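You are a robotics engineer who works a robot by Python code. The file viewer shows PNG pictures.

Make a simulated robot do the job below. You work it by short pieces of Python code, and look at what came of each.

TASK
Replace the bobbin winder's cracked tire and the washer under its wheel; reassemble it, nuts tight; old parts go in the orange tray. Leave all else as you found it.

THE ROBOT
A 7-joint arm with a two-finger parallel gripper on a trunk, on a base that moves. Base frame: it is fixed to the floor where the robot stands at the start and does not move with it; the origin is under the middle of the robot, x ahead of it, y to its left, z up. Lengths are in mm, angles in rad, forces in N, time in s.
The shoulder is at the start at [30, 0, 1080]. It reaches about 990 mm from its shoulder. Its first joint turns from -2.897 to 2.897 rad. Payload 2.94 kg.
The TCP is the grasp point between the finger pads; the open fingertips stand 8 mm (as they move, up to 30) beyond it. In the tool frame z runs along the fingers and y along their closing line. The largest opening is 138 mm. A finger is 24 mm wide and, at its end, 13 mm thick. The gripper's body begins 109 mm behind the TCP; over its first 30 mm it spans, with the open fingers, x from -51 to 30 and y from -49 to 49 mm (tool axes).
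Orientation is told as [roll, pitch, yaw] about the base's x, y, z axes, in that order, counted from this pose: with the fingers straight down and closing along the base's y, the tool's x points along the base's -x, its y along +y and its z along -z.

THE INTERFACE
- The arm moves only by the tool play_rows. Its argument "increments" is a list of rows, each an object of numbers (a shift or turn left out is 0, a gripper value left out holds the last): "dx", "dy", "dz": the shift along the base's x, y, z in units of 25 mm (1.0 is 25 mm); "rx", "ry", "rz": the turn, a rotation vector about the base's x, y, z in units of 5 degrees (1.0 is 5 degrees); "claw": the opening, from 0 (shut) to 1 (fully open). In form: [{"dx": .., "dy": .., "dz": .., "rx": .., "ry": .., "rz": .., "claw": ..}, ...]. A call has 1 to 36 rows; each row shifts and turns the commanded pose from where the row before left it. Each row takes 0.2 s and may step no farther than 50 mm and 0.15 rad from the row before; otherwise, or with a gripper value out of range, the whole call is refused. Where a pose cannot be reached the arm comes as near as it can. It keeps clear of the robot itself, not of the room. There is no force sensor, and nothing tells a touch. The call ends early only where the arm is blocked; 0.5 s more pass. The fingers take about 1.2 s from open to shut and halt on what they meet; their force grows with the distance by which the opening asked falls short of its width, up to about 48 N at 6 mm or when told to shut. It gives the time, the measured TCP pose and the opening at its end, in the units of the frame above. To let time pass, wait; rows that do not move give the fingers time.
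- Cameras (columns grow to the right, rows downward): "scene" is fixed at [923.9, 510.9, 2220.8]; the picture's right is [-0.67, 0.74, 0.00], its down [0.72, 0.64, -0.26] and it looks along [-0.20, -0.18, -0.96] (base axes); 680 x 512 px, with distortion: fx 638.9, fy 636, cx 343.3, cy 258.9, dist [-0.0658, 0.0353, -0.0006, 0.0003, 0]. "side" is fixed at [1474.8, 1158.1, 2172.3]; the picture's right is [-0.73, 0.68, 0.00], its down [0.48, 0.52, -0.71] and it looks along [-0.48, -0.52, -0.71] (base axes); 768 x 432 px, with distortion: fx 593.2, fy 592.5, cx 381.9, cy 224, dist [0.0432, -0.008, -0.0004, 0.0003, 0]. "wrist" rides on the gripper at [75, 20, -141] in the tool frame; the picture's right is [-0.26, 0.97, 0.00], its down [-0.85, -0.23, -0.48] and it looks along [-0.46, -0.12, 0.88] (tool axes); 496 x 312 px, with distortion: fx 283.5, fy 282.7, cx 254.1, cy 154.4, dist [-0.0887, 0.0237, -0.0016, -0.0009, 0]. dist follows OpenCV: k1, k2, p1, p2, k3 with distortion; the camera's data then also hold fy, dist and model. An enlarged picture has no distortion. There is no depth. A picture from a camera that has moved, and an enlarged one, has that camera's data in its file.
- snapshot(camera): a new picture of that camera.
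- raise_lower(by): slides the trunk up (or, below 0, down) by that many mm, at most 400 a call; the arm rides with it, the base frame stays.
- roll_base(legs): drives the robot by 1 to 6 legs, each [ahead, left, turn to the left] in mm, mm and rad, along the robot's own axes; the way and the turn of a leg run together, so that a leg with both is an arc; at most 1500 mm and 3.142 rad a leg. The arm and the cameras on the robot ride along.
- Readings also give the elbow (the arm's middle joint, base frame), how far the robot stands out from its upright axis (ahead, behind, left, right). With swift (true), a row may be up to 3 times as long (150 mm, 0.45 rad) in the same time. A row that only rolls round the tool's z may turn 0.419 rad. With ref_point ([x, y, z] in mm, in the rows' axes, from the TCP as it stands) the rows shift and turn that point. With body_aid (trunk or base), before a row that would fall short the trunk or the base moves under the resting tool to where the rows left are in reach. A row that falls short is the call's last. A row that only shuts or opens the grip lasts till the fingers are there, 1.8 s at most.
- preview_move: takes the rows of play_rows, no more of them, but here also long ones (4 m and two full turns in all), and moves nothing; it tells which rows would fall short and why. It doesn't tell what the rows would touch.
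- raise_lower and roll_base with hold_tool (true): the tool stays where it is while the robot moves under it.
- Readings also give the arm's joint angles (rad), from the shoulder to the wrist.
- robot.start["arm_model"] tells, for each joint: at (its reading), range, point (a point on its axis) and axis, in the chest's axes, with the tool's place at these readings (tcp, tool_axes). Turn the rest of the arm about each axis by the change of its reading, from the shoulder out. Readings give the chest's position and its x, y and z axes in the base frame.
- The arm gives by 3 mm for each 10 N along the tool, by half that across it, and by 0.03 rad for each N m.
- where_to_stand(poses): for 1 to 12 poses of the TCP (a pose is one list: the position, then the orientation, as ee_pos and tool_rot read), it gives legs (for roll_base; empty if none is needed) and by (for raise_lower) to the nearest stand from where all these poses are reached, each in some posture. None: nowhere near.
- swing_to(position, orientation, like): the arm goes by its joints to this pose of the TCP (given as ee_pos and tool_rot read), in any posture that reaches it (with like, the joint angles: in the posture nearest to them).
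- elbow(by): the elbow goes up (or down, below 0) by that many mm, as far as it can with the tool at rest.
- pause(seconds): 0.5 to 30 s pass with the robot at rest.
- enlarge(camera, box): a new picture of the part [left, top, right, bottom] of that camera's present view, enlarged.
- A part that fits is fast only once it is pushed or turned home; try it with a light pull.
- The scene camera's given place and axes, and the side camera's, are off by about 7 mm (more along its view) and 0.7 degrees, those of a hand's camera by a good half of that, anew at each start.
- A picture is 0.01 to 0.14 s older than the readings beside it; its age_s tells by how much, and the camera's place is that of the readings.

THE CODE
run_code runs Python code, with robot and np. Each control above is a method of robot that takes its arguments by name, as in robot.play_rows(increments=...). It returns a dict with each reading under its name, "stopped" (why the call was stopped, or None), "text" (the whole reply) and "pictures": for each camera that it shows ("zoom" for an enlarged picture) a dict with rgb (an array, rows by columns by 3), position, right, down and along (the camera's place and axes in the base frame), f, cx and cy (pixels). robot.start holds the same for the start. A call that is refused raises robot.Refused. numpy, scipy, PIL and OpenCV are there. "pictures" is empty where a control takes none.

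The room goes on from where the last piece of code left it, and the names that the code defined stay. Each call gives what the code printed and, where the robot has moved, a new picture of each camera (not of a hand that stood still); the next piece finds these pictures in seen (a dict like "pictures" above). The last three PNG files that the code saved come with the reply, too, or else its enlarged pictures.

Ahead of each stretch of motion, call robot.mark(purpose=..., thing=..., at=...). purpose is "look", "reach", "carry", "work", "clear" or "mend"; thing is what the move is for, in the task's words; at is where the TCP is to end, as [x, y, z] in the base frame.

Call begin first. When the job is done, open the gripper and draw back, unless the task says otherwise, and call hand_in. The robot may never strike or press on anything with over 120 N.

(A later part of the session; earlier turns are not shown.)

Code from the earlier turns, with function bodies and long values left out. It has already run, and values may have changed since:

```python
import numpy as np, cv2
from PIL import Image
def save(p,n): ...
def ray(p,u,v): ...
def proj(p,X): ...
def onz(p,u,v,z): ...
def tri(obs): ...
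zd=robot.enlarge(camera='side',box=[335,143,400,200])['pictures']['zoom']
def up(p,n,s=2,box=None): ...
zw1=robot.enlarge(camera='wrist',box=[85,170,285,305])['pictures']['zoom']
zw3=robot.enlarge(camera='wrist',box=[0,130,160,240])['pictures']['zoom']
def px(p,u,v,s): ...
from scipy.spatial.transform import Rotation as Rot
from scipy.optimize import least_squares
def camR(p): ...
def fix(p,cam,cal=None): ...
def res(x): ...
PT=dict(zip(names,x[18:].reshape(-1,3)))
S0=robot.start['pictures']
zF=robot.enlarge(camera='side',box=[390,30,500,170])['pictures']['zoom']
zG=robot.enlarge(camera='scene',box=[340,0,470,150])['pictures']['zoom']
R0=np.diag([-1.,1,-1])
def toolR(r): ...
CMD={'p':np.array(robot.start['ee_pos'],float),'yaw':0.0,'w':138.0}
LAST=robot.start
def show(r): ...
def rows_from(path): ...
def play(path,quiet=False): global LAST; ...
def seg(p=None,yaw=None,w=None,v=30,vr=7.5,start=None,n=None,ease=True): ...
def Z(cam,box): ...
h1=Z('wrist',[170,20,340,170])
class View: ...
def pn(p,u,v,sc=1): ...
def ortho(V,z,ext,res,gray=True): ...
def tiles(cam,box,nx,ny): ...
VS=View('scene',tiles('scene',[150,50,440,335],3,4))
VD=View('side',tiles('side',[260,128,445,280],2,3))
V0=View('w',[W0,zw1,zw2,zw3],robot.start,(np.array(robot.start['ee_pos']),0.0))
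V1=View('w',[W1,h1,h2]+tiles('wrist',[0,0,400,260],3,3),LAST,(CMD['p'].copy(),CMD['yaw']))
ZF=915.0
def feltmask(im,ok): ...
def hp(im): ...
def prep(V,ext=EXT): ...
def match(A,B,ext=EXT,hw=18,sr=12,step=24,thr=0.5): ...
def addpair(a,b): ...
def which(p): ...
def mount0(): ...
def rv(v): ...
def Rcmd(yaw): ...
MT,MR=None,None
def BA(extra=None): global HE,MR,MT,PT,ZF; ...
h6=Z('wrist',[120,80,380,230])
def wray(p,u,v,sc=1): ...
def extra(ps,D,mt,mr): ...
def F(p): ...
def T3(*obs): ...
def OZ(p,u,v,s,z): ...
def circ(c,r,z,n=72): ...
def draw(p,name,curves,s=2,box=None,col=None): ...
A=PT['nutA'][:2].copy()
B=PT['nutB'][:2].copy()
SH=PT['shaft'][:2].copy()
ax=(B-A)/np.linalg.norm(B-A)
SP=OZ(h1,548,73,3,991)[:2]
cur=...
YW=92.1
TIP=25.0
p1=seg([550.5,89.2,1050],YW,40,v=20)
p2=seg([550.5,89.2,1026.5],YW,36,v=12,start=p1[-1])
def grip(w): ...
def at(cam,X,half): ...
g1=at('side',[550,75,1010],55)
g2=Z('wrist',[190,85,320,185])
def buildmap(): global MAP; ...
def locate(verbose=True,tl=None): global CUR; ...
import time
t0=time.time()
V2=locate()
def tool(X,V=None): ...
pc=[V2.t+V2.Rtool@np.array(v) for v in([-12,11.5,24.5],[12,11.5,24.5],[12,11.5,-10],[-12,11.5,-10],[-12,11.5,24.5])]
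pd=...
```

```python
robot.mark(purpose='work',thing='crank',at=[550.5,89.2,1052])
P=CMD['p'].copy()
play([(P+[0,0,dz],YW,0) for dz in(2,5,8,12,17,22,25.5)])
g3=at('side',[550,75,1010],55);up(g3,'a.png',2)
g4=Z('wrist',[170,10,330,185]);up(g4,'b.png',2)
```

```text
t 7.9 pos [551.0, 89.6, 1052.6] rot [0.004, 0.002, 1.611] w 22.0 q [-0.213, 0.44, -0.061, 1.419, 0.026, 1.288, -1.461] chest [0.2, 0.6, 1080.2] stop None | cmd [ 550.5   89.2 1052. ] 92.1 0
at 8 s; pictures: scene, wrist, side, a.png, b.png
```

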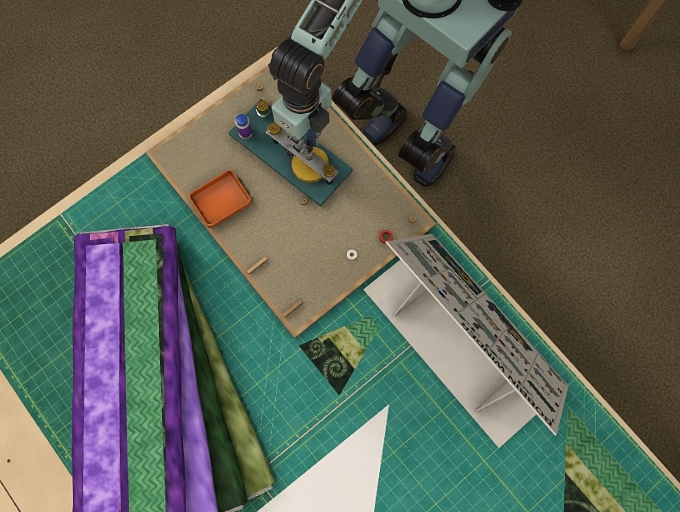

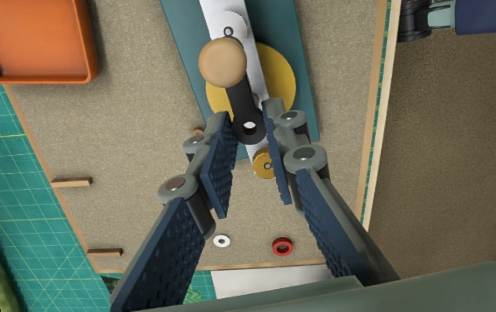

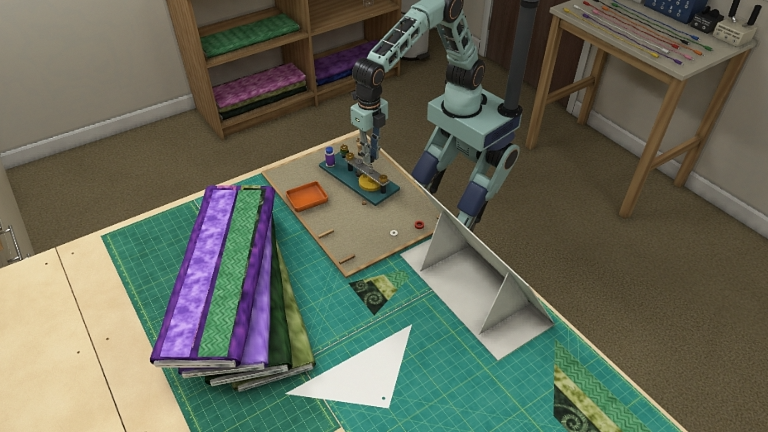

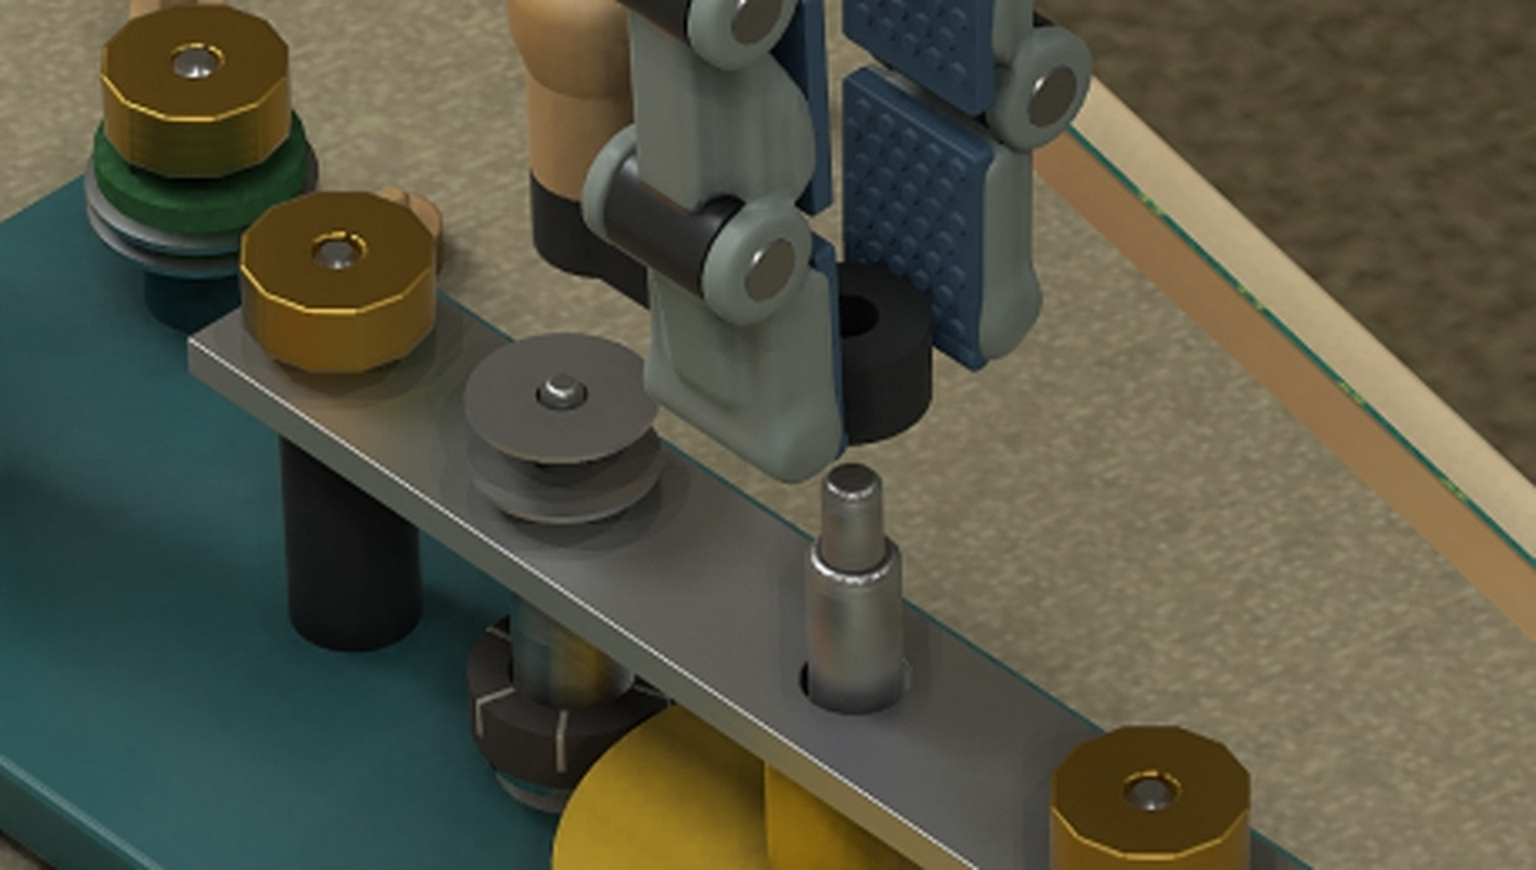

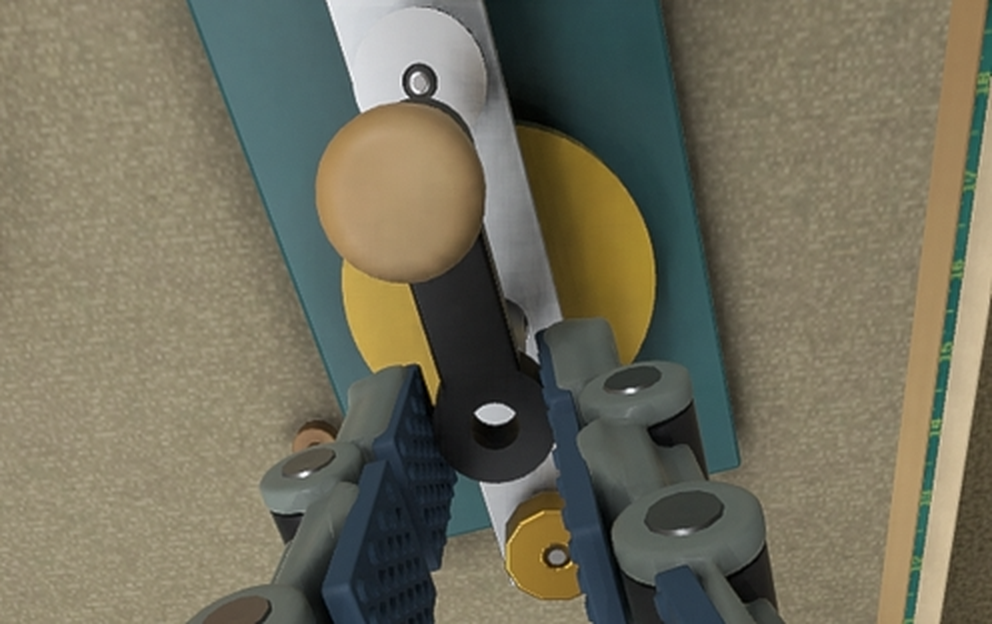

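```python
V3=locate();g4['V']=V3
print('spindle top',T3((g4,419,82,2),(g3,562,382,2)))
print('bobbin hole',T3((g4,419,80.5,2),(g3,562,395,2)))
print('shaft top',OZ(g3,852,479,2,1011.3))
hubc=T3((g4,495,425,2),(g3,855,315,2));print('hub top',hubc,tool(hubc[0]))
hc=hubc[0];kc=hc[:2]+45*ax
cur=[circ(hc,10.8,hc[2]),circ(hc,10.8,hc[2]-11.3),circ(kc,8.5,hc[2]),circ(kc,8.5,hc[2]-11.3),circ(SP,12.2,992),circ(SP,12.2,982),circ(SH,5.8,999.5),circ(SH,3.7,1010.5),circ(B,12.7,993),circ(B,12.7,983)]
draw(g3,'a.png',cur)
```

```text
located n 713 res 0.26 tcp [ 550.41   89.03 1053.2 ] read [ 551.    89.6 1052.6] cmd [ 550.5   89.2 1052. ] tilt [2.4 1.2] yaw 92.26 tip [ 550.35   89.   1028.2 ]
spindle top (array([552.24,  35.3 , 995.61]), array([0.09, 0.09]))
bobbin hole (array([552.33,  35.21, 993.46]), array([0.15, 0.15]))
shaft top [ 550.1    89.73 1011.3 ]
hub top (array([ 549.66,   89.46, 1037.16]), array([0.66, 0.66])) [-0.48  0.7  16.04]
at 8 s; pictures: a.png
```

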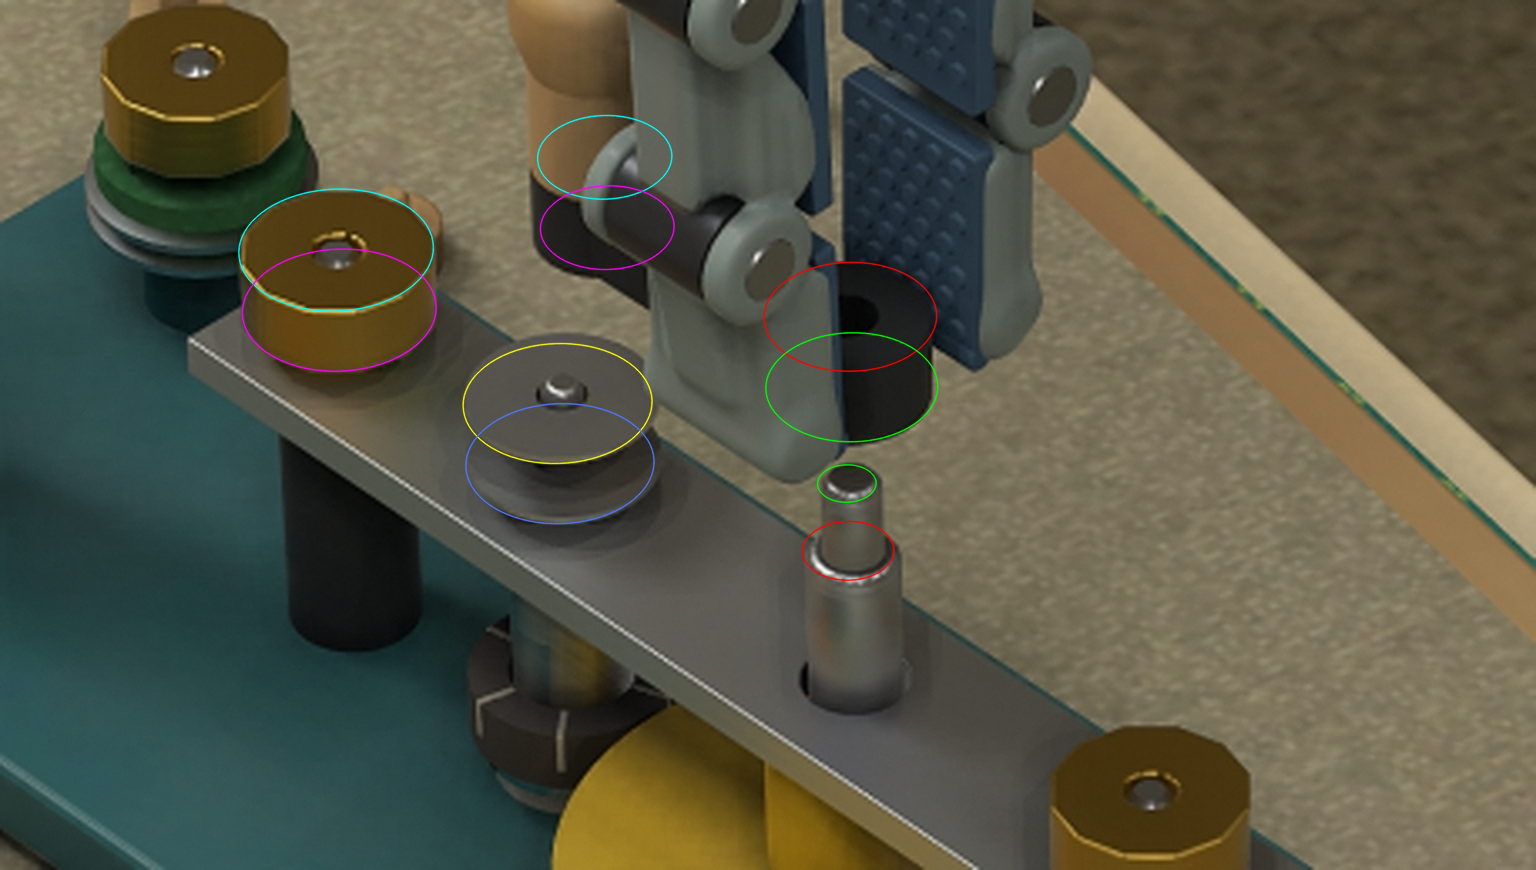

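```python
def route(pts,yaw=None,w=None,v=32,r=25,v0=8,v1=4,acc=9,start=None,wspan=(0,1),yspan=(0,1),vr=8.0):
    """flowing path through corner points (rounded); speeds in mm per row"""
    p0,y0,w0=start if start is not None else (CMD['p'],CMD['yaw'],CMD['w'])
    yaw=y0 if yaw is None else yaw;w=w0 if w is None else w
    P=[np.array(p0,float)]+[np.array(p,float) for p in pts];D=[P[0]]
    rs=r if hasattr(r,'__len__') else [r]*len(P)
    for i in range(1,len(P)-1):
        a=P[i-1]-P[i];b=P[i+1]-P[i];la,lb=np.linalg.norm(a),np.linalg.norm(b)
        ra=min(rs[i-1],la*(.95 if i==1 else .5));rb=min(rs[i-1],lb*(.95 if i==len(P)-2 else .5))
        s,e=P[i]+a/la*ra,P[i]+b/lb*rb
        for t in np.linspace(0,1,20):D.append((1-t)**2*s+2*t*(1-t)*P[i]+t*t*e)
    D.append(P[-1]);D=np.array(D);S=np.r_[0,np.cumsum(np.linalg.norm(np.diff(D,axis=0),axis=1))];L=S[-1]
    g=np.linspace(0,L,400);sp=np.minimum(v,np.minimum(np.sqrt(v0**2+2*acc*g),np.sqrt(v1**2+2*acc*.6*(L-g))))
    T=np.r_[0,np.cumsum(np.diff(g)/((sp[1:]+sp[:-1])/2))]
    n=max(1,int(np.ceil(T[-1])),int(np.ceil(abs(yaw-y0)/vr/(yspan[1]-yspan[0]))))
    out=[]
    for i in range(1,n+1):
        t=i/n;s=np.interp(t*T[-1],T,g)
        fy=np.clip((t-yspan[0])/(yspan[1]-yspan[0]),0,1);fw=np.clip((t-wspan[0])/(wspan[1]-wspan[0]),0,1)
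        out.append((np.array([np.interp(s,S,D[:,k]) for k in range(3)]),y0+(yaw-y0)*fy,w0+(w-w0)*fw))
    return out
PARK={'crank':np.array([458,125,943.2])}
robot.mark(purpose='carry',thing='crank',at=list(PARK['crank']))
play(route([[458,125,1050],[458,125,946]],r=50))
V4=locate()
g5=at('side',[458,105,940],50);up(g5,'a.png',2)
```

```text
t 10.2 pos [458.4, 124.7, 946.0] rot [0.002, 0.001, 1.61] w 22.0 q [-0.339, 0.335, -0.066, 1.908, 0.028, 0.901, -1.351] chest [0.3, 0.6, 1080.7] stop None | cmd [458. 125. 946.] 92.1 0.0
located n 130 res 0.16 tcp [457.55 124.25 946.66] read [458.4 124.7 946. ] cmd [458. 125. 946.] tilt [0.8 1.1] yaw 92.23 tip [457.53 124.22 921.66]
at 10 s; pictures: scene, wrist, side, a.png
```

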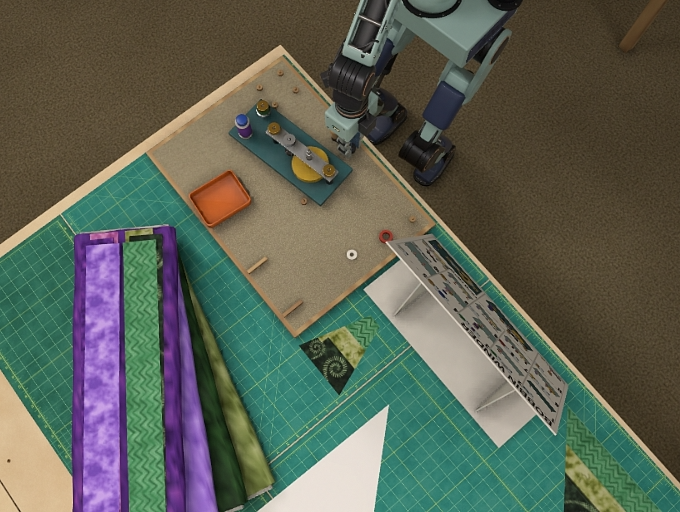

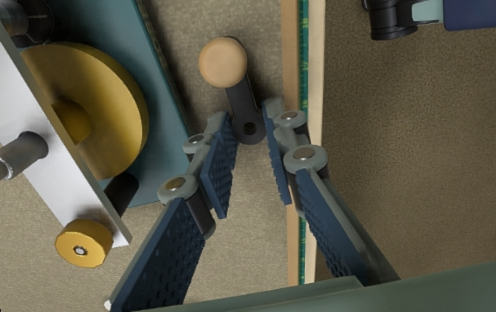

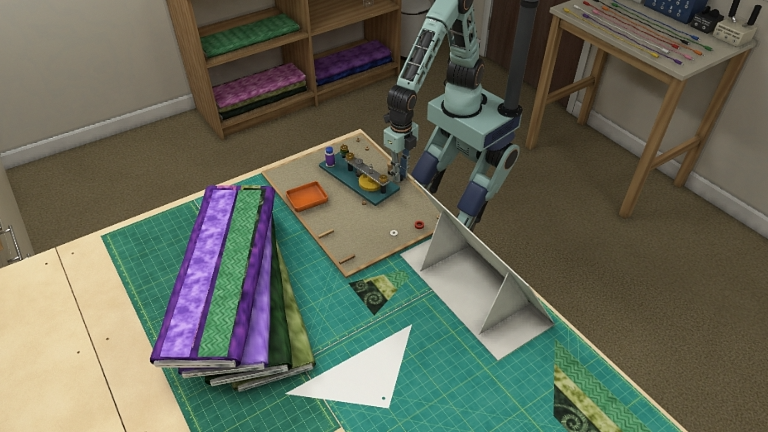

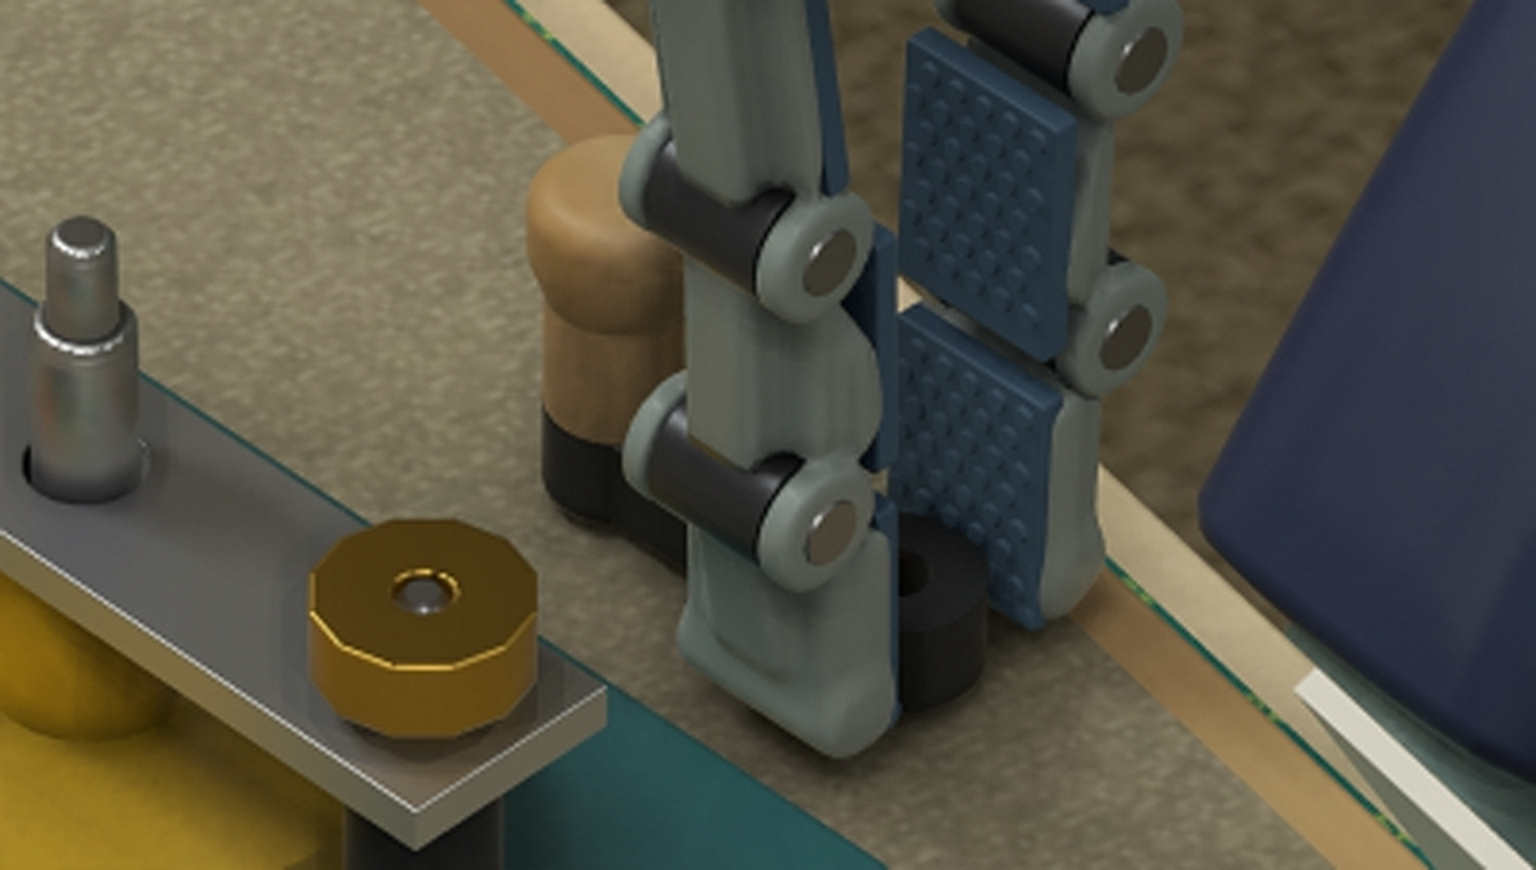

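```python
play([(PARK['crank'],YW,0)])
robot.mark(purpose='clear',thing='crank',at=[458,125,1000])
grip(36)
SP=np.array([552.3,35.2])
robot.mark(purpose='reach',thing='bobbin',at=[552.3,35.2,1005])
play(route([[458,125,1055],[552.5,35.5,1055],[552.5,35.5,1005]],w=38,r=[45,25]))
V5=locate()
g5=at('side',[552,35,990],40);up(g5,'a.png',2)
g6=Z('wrist',[200,85,310,165]);g6['V']=V5;up(g6,'b.png',2)
g7=at('scene',[458,105,925],50);up(g7,'c.png',1)
```

```text
t 10.7 pos [458.2, 125.5, 942.1] rot [0.002, 0.002, 1.61] w 22.0 q [-0.34, 0.339, -0.066, 1.909, 0.026, 0.895, -1.349] chest [0.2, -0.3, 1079.6] stop None | cmd [458.  125.  943.2] 92.1 0
t 11.5 pos [458.1, 125.4, 942.1] rot [0.002, 0.002, 1.61] w 35.5 q [-0.34, 0.339, -0.066, 1.909, 0.026, 0.895, -1.349] chest [0.2, -0.3, 1079.5] stop None | cmd [458.  125.  943.2] 92.1 36
t 14.3 pos [553.9, 35.5, 1004.8] rot [0.001, -0.002, 1.61] w 36.8 q [-0.141, 0.461, -0.105, 1.531, 0.052, 1.154, -1.583] chest [0.2, -0.3, 1079.5] stop None | cmd [ 552.5   35.5 1005. ] 92.1 38.0
located n 455 res 0.26 tcp [ 552.22   34.95 1005.32] read [ 553.9   35.5 1004.8] cmd [ 552.5   35.5 1005. ] tilt [-1.6 -1.1] yaw 92.22 tip [552.26  34.98 980.32]
at 14 s; pictures: scene, wrist, side, a.png, b.png, c.png
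```

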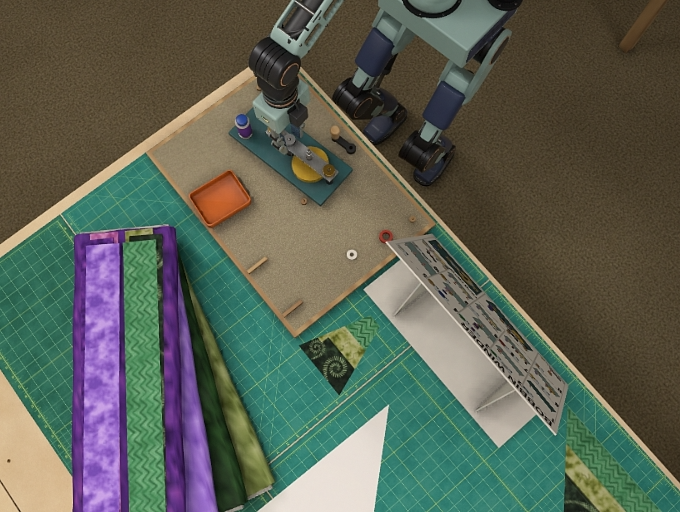

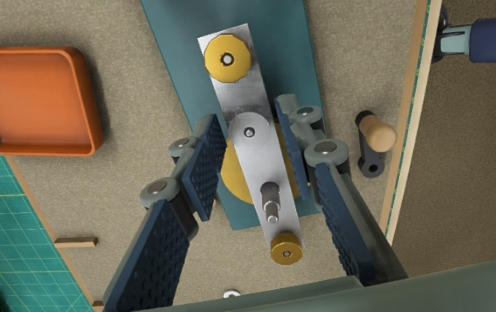

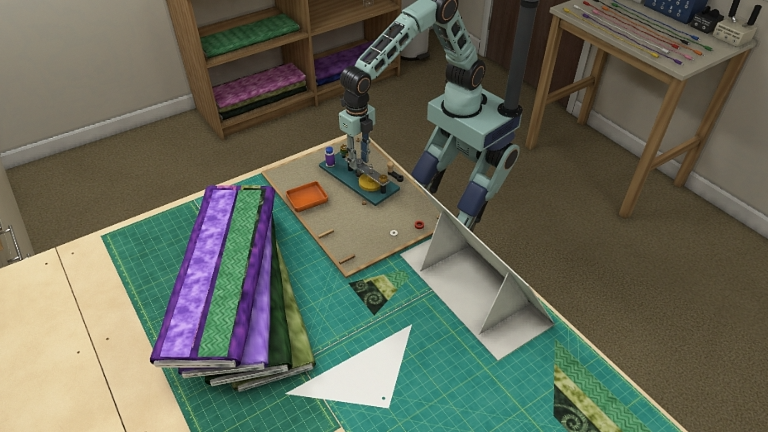

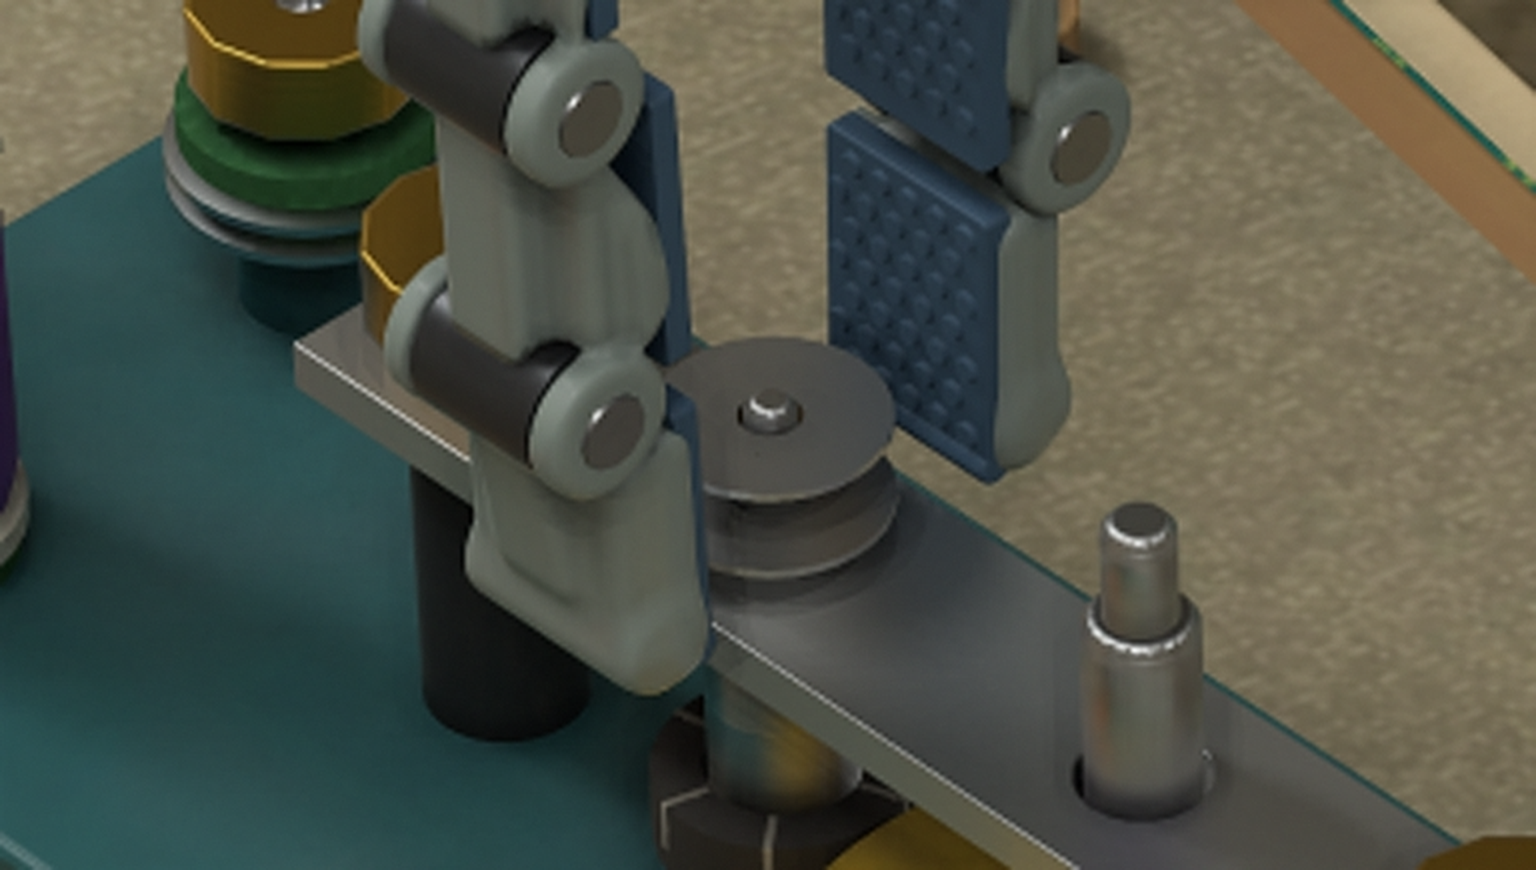

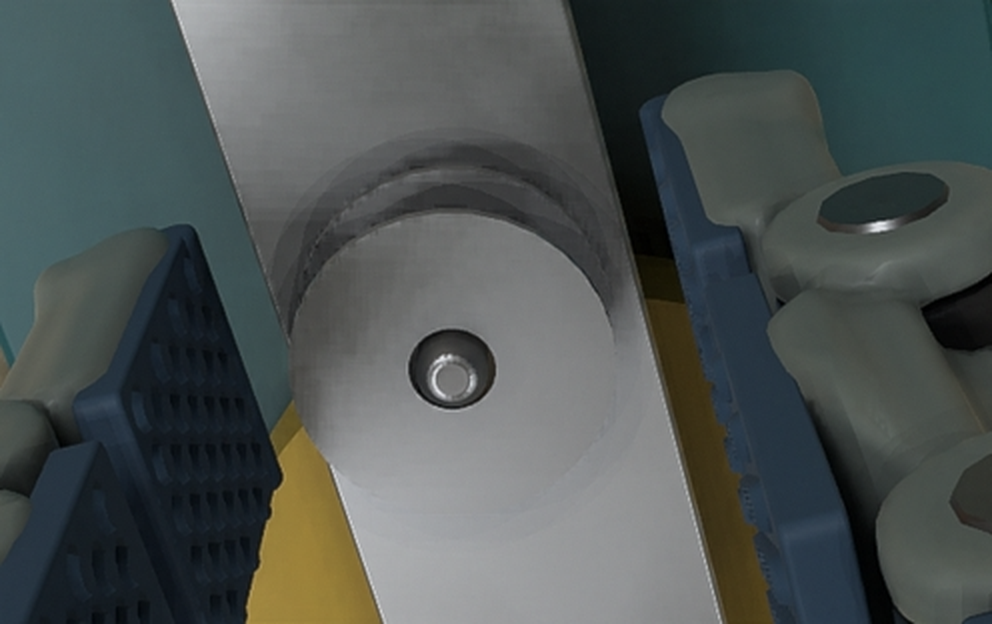

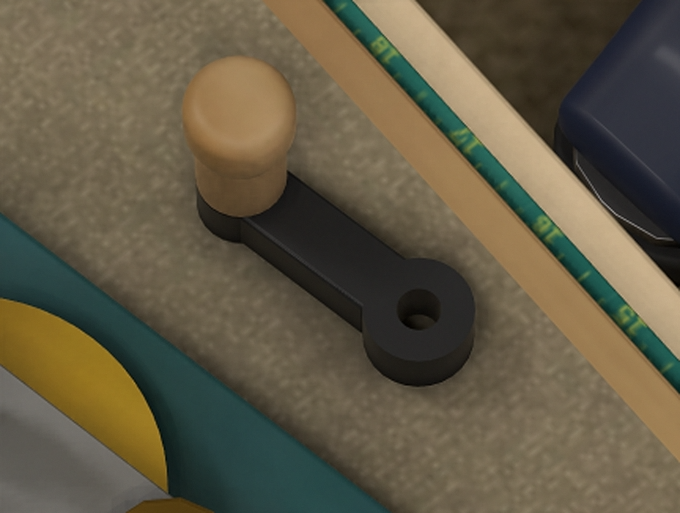

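```python
print('bobbin top',T3((g6,452,368,2),(g5,770,413,2)),'spindle top',T3((g6,452,380,2),(g5,770,399,2)))
grip(0)
g8=Z('wrist',[200,85,310,165]);up(g8,'c.png',2)
robot.mark(purpose='carry',thing='bobbin',at=[430.7,-67,945])
P=CMD['p'].copy()
p1=[(P+[0,0,dz],YW,0) for dz in(2,5,9,14,20)]
play(p1)
g9=at('side',[552,35,1000],40);up(g9,'a.png',2)
g10=Z('wrist',[200,85,310,165]);up(g10,'b.png',2)
```

```text
bobbin top (array([552.24,  35.43, 993.92]), array([0.01, 0.01])) spindle top (array([552.27,  35.57, 995.84]), array([0.01, 0.01]))
t 15.3 pos [553.8, 35.5, 1005.0] rot [-0.001, -0.002, 1.61] w 25.2 q [-0.141, 0.459, -0.105, 1.531, 0.052, 1.152, -1.583] chest [0.2, -0.3, 1079.5] stop None | cmd [ 552.5   35.5 1005. ] 92.1 0
t 16.7 pos [550.9, 34.6, 1026.1] rot [-0.001, -0.002, 1.61] w 25.2 q [-0.141, 0.442, -0.103, 1.499, 0.049, 1.203, -1.578] chest [0.1, -0.3, 1079.5] stop None | cmd [ 552.5   35.5 1025. ] 92.1 0
at 17 s; pictures: scene, wrist, side, c.png, a.png, b.png
```

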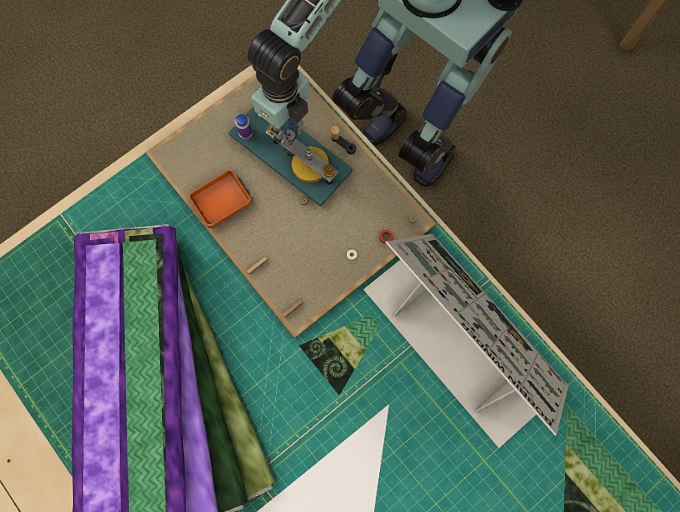

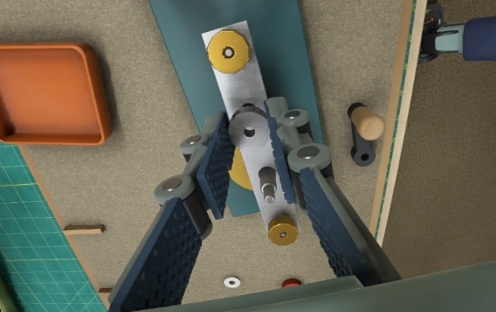

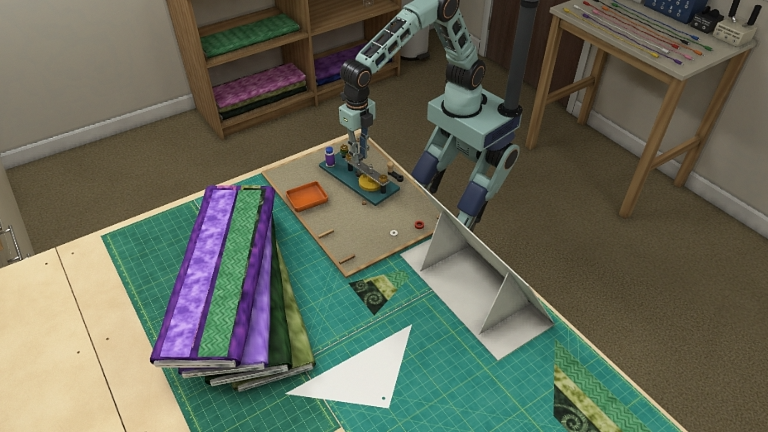

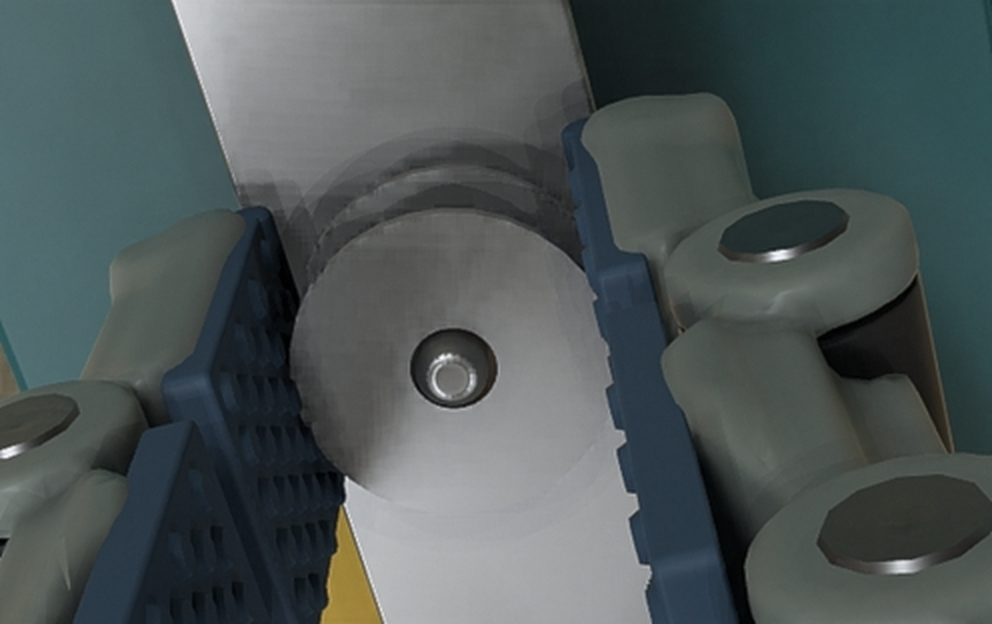

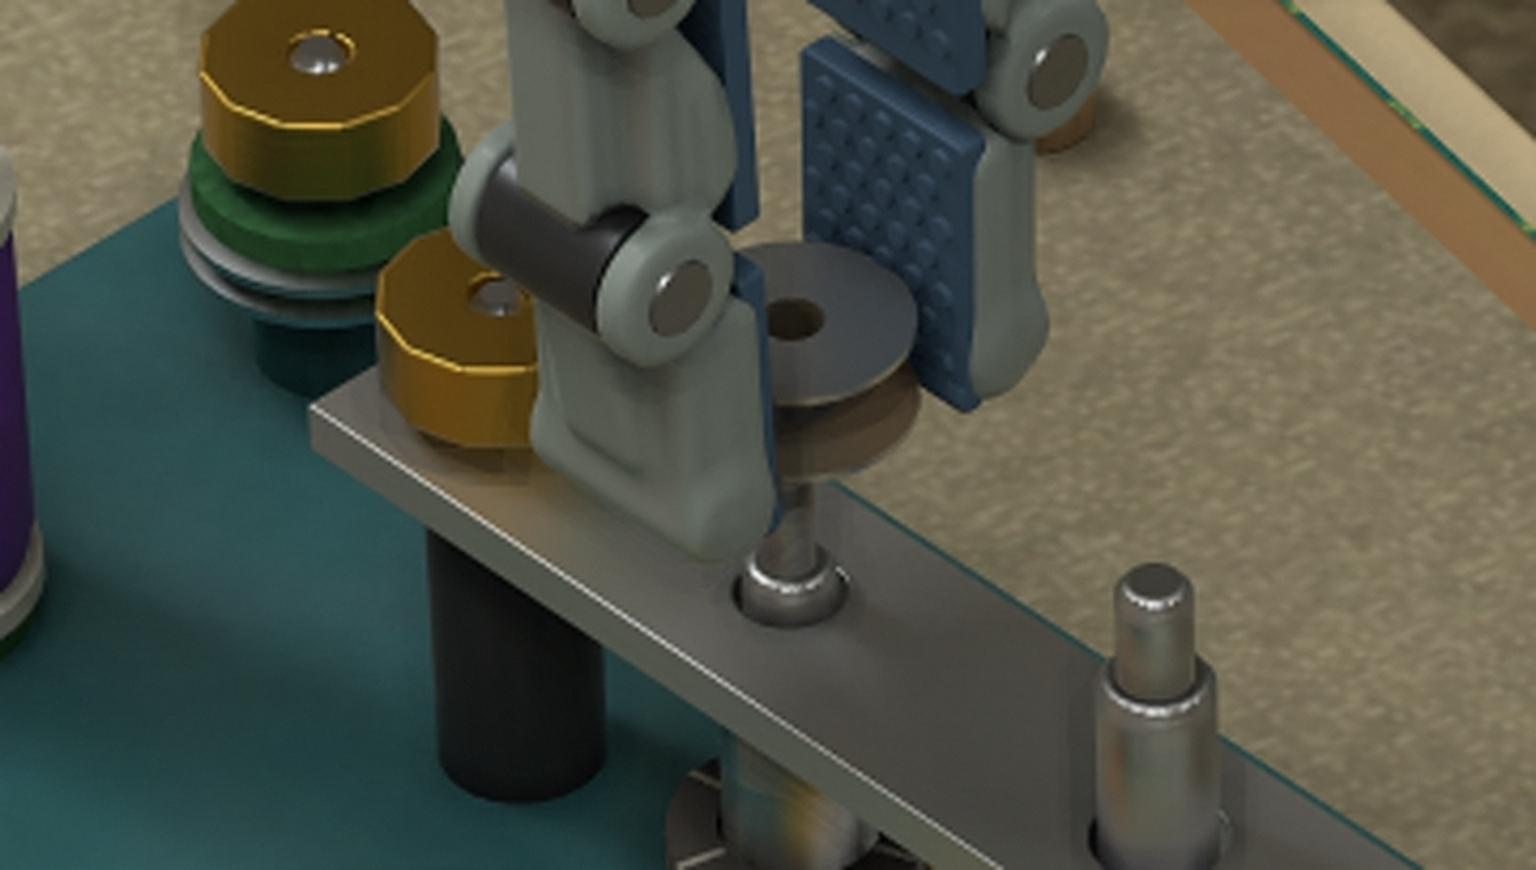

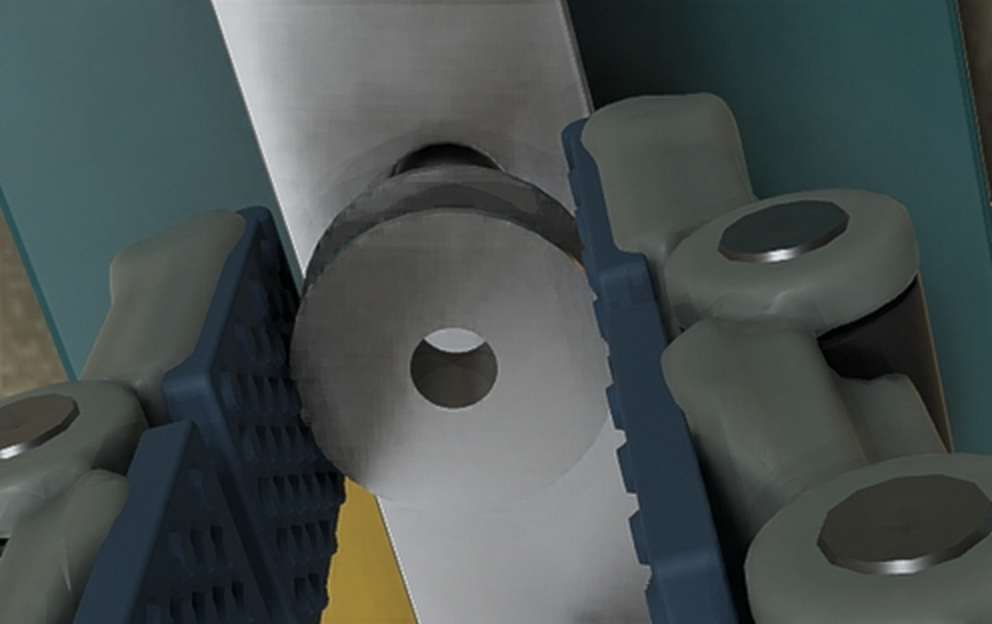

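```python
def addmap(V):
    global MAP
    b,mb=prep(V);a,ma=MAP
    MAP=(np.where(ma,a,b).astype(np.float32),ma|mb)
addmap(V0)
play(route([[430.7,-67,1030],[430.7,-67,962]],r=50))
V6=locate()
g5=at('side',[430.7,-67,935],35);up(g5,'a.png',2)
g6=Z('wrist',[200,75,310,155]);g6['V']=V6;up(g6,'b.png',2)
```

```text
t 19.0 pos [430.5, -66.3, 963.2] rot [-0.001, -0.002, 1.61] w 25.2 q [0.023, 0.216, -0.161, 2.025, 0.045, 0.902, -1.819] chest [0.1, -0.3, 1079.5] stop None | cmd [430.7 -67.  962. ] 92.1 0.0
located n 163 res 0.27 tcp [430.05 -66.47 962.73] read [430.5 -66.3 963.2] cmd [430.7 -67.  962. ] tilt [-2.1 -1.3] yaw 92.21 tip [430.11 -66.44 937.73]
at 19 s; pictures: scene, wrist, side, a.png, b.png
```

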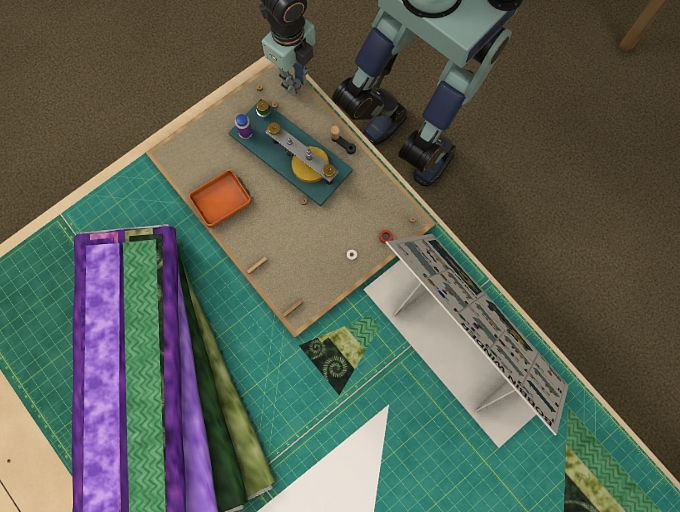

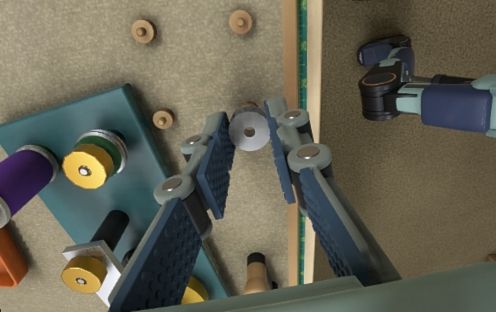

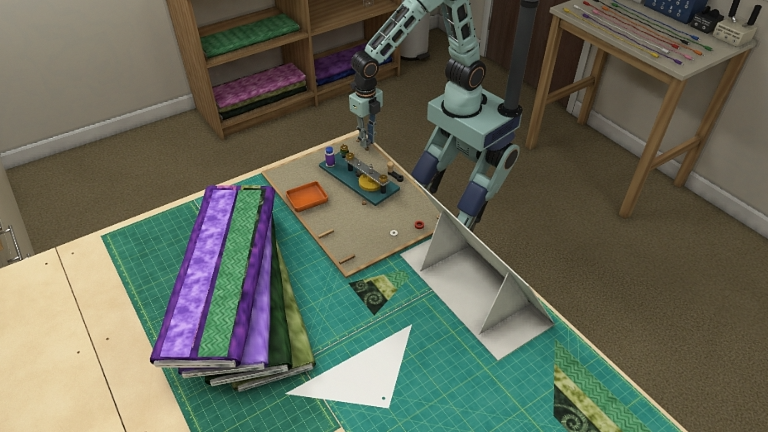

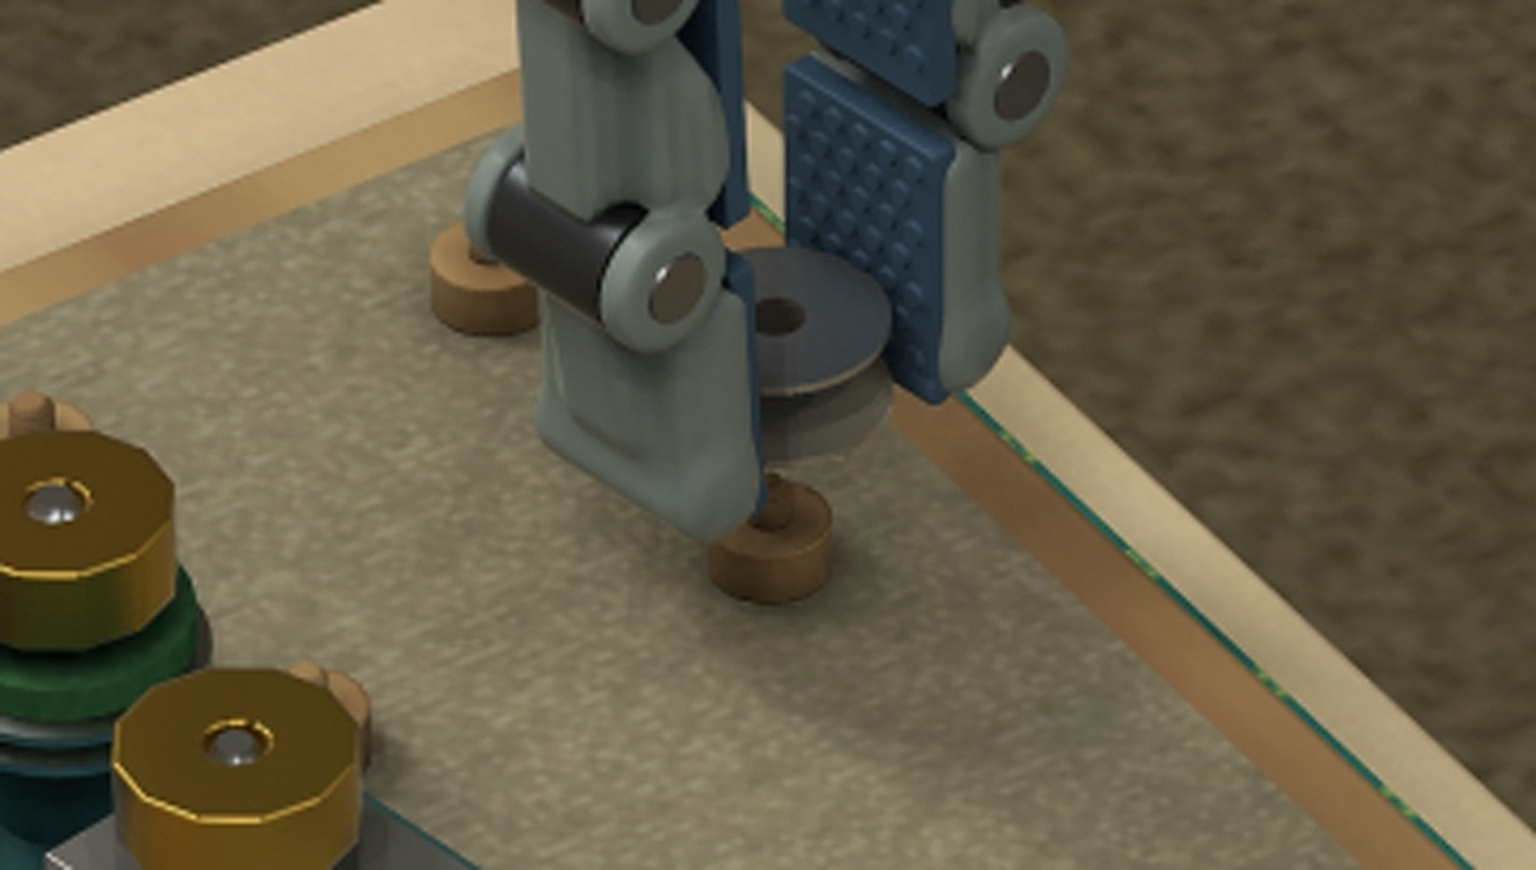

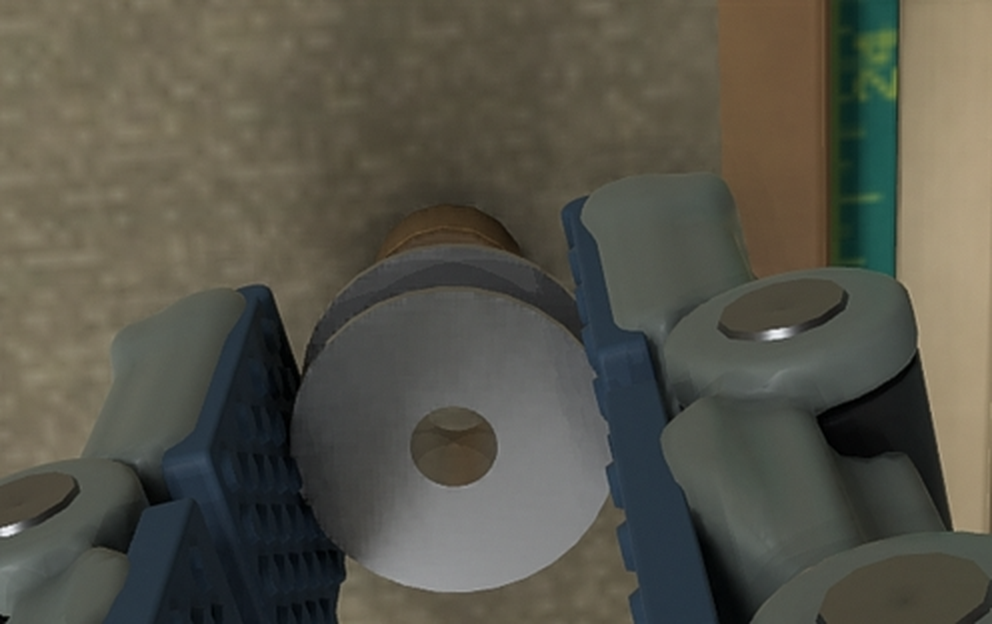

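```python
from scipy.ndimage import map_coordinates
def fitcirc(pics,c,r,z,fz=False,fr=True,sr=1.2,arcs=None,it=3,q=.35):
    """fit a level circle to edges; arcs: per picture list of (a0,a1) degrees"""
    x=np.array([c[0],c[1],r,z],float);ims=[cv2.GaussianBlur(p['rgb'].astype(np.float32),(0,0),.8) for p in pics]
    for k in range(it):
        obs=[]
        for i,(p,im) in enumerate(zip(pics,ims)):
            Q=F(p);ar=[(0,360)] if arcs is None or arcs[i] is None else arcs[i]
            a=np.radians(np.concatenate([np.arange(a0,a1,3) for a0,a1 in ar]))
            ds=np.linspace(-sr,sr,41)*(1 if k==0 else .6);rr=x[2]+ds
            P=np.stack([x[0]+np.outer(np.cos(a),rr),x[1]+np.outer(np.sin(a),rr),np.full((len(a),len(ds)),x[3])],-1)
            uv=proj(Q,P.reshape(-1,3));val=np.stack([map_coordinates(im[...,ch],[uv[:,1],uv[:,0]],order=1,mode='nearest') for ch in range(3)],-1).reshape(len(a),len(ds),3)
            g=np.linalg.norm(val[:,4:]-val[:,:-4],axis=2);j=g.argmax(1);gm=g.max(1);uv=uv.reshape(len(a),len(ds),2)
            ok=(j>0)&(j<g.shape[1]-1)&(gm>=np.quantile(gm,q)*.5)
            R=[ray(Q,*uv[n,j[n]+2]) for n in np.where(ok)[0]]
            obs+=R
        O=np.array([o for o,d in obs]);Dd=np.array([d for o,d in obs]);x0=x.copy()
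        def f(y):
            X=O+Dd*((y[3]-O[:,2])/Dd[:,2])[:,None]
            return np.r_[np.hypot(X[:,0]-y[0],X[:,1]-y[1])-y[2],(y[2]-r)*(0.01 if fr else 100),(y[3]-z)*(0.01 if fz else 100)]
        s=least_squares(f,x,loss='cauchy',f_scale=.1);x=s.x
    print('circle',x.round(2),'n',len(obs),'med',np.median(np.abs(s.fun)).round(3))
    return x
pg=fitcirc([g5,g6],[430.6,-67],7,ZF,arcs=[[(-30,120)],[(215,300)]])
pt=fitcirc([g5,g6],pg[:2],pg[2],922.5,fz=True,fr=False,arcs=[[(20,180)],[(225,290)]])
bb=fitcirc([g5,g6],[430.1,-66],3.3,951.3,fz=True,arcs=[[(60,240)],None],sr=.8)
print(tool([bb[0],bb[1],bb[3]]))
draw(g5,'a.png',[circ(pg,pg[2],pg[3]),circ(pt,pt[2],pt[3]),circ(bb,bb[2],bb[3]),circ(bb,12.5,bb[3]),circ(bb,12.5,bb[3]-11),circ(pg,2.3,927)])
VS2=View('scene',tiles('scene',[225,65,380,180],2,2));VS2.C,VS2.R=VS.C,VS.R;addmap(VS2)
VD2=View('side',tiles('side',[310,130,430,200],2,2));VD2.C,VD2.R=VD.C,VD.R;addmap(VD2)
k1=at('scene',[551,68,985],75);k2=at('side',[551,68,975],60);up(k1,'b.png',2);up(k2,'c.png',2)
```

```text
circle [430.47 -67.16   7.07 916.26] n 78 med 0.075
circle [430.93 -66.86   7.07 923.28] n 70 med 0.208
circle [430.05 -65.8    3.36 951.  ] n 180 med 0.025
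[-0.66 -0.   11.73]
at 19 s; pictures: a.png, b.png, c.png
```

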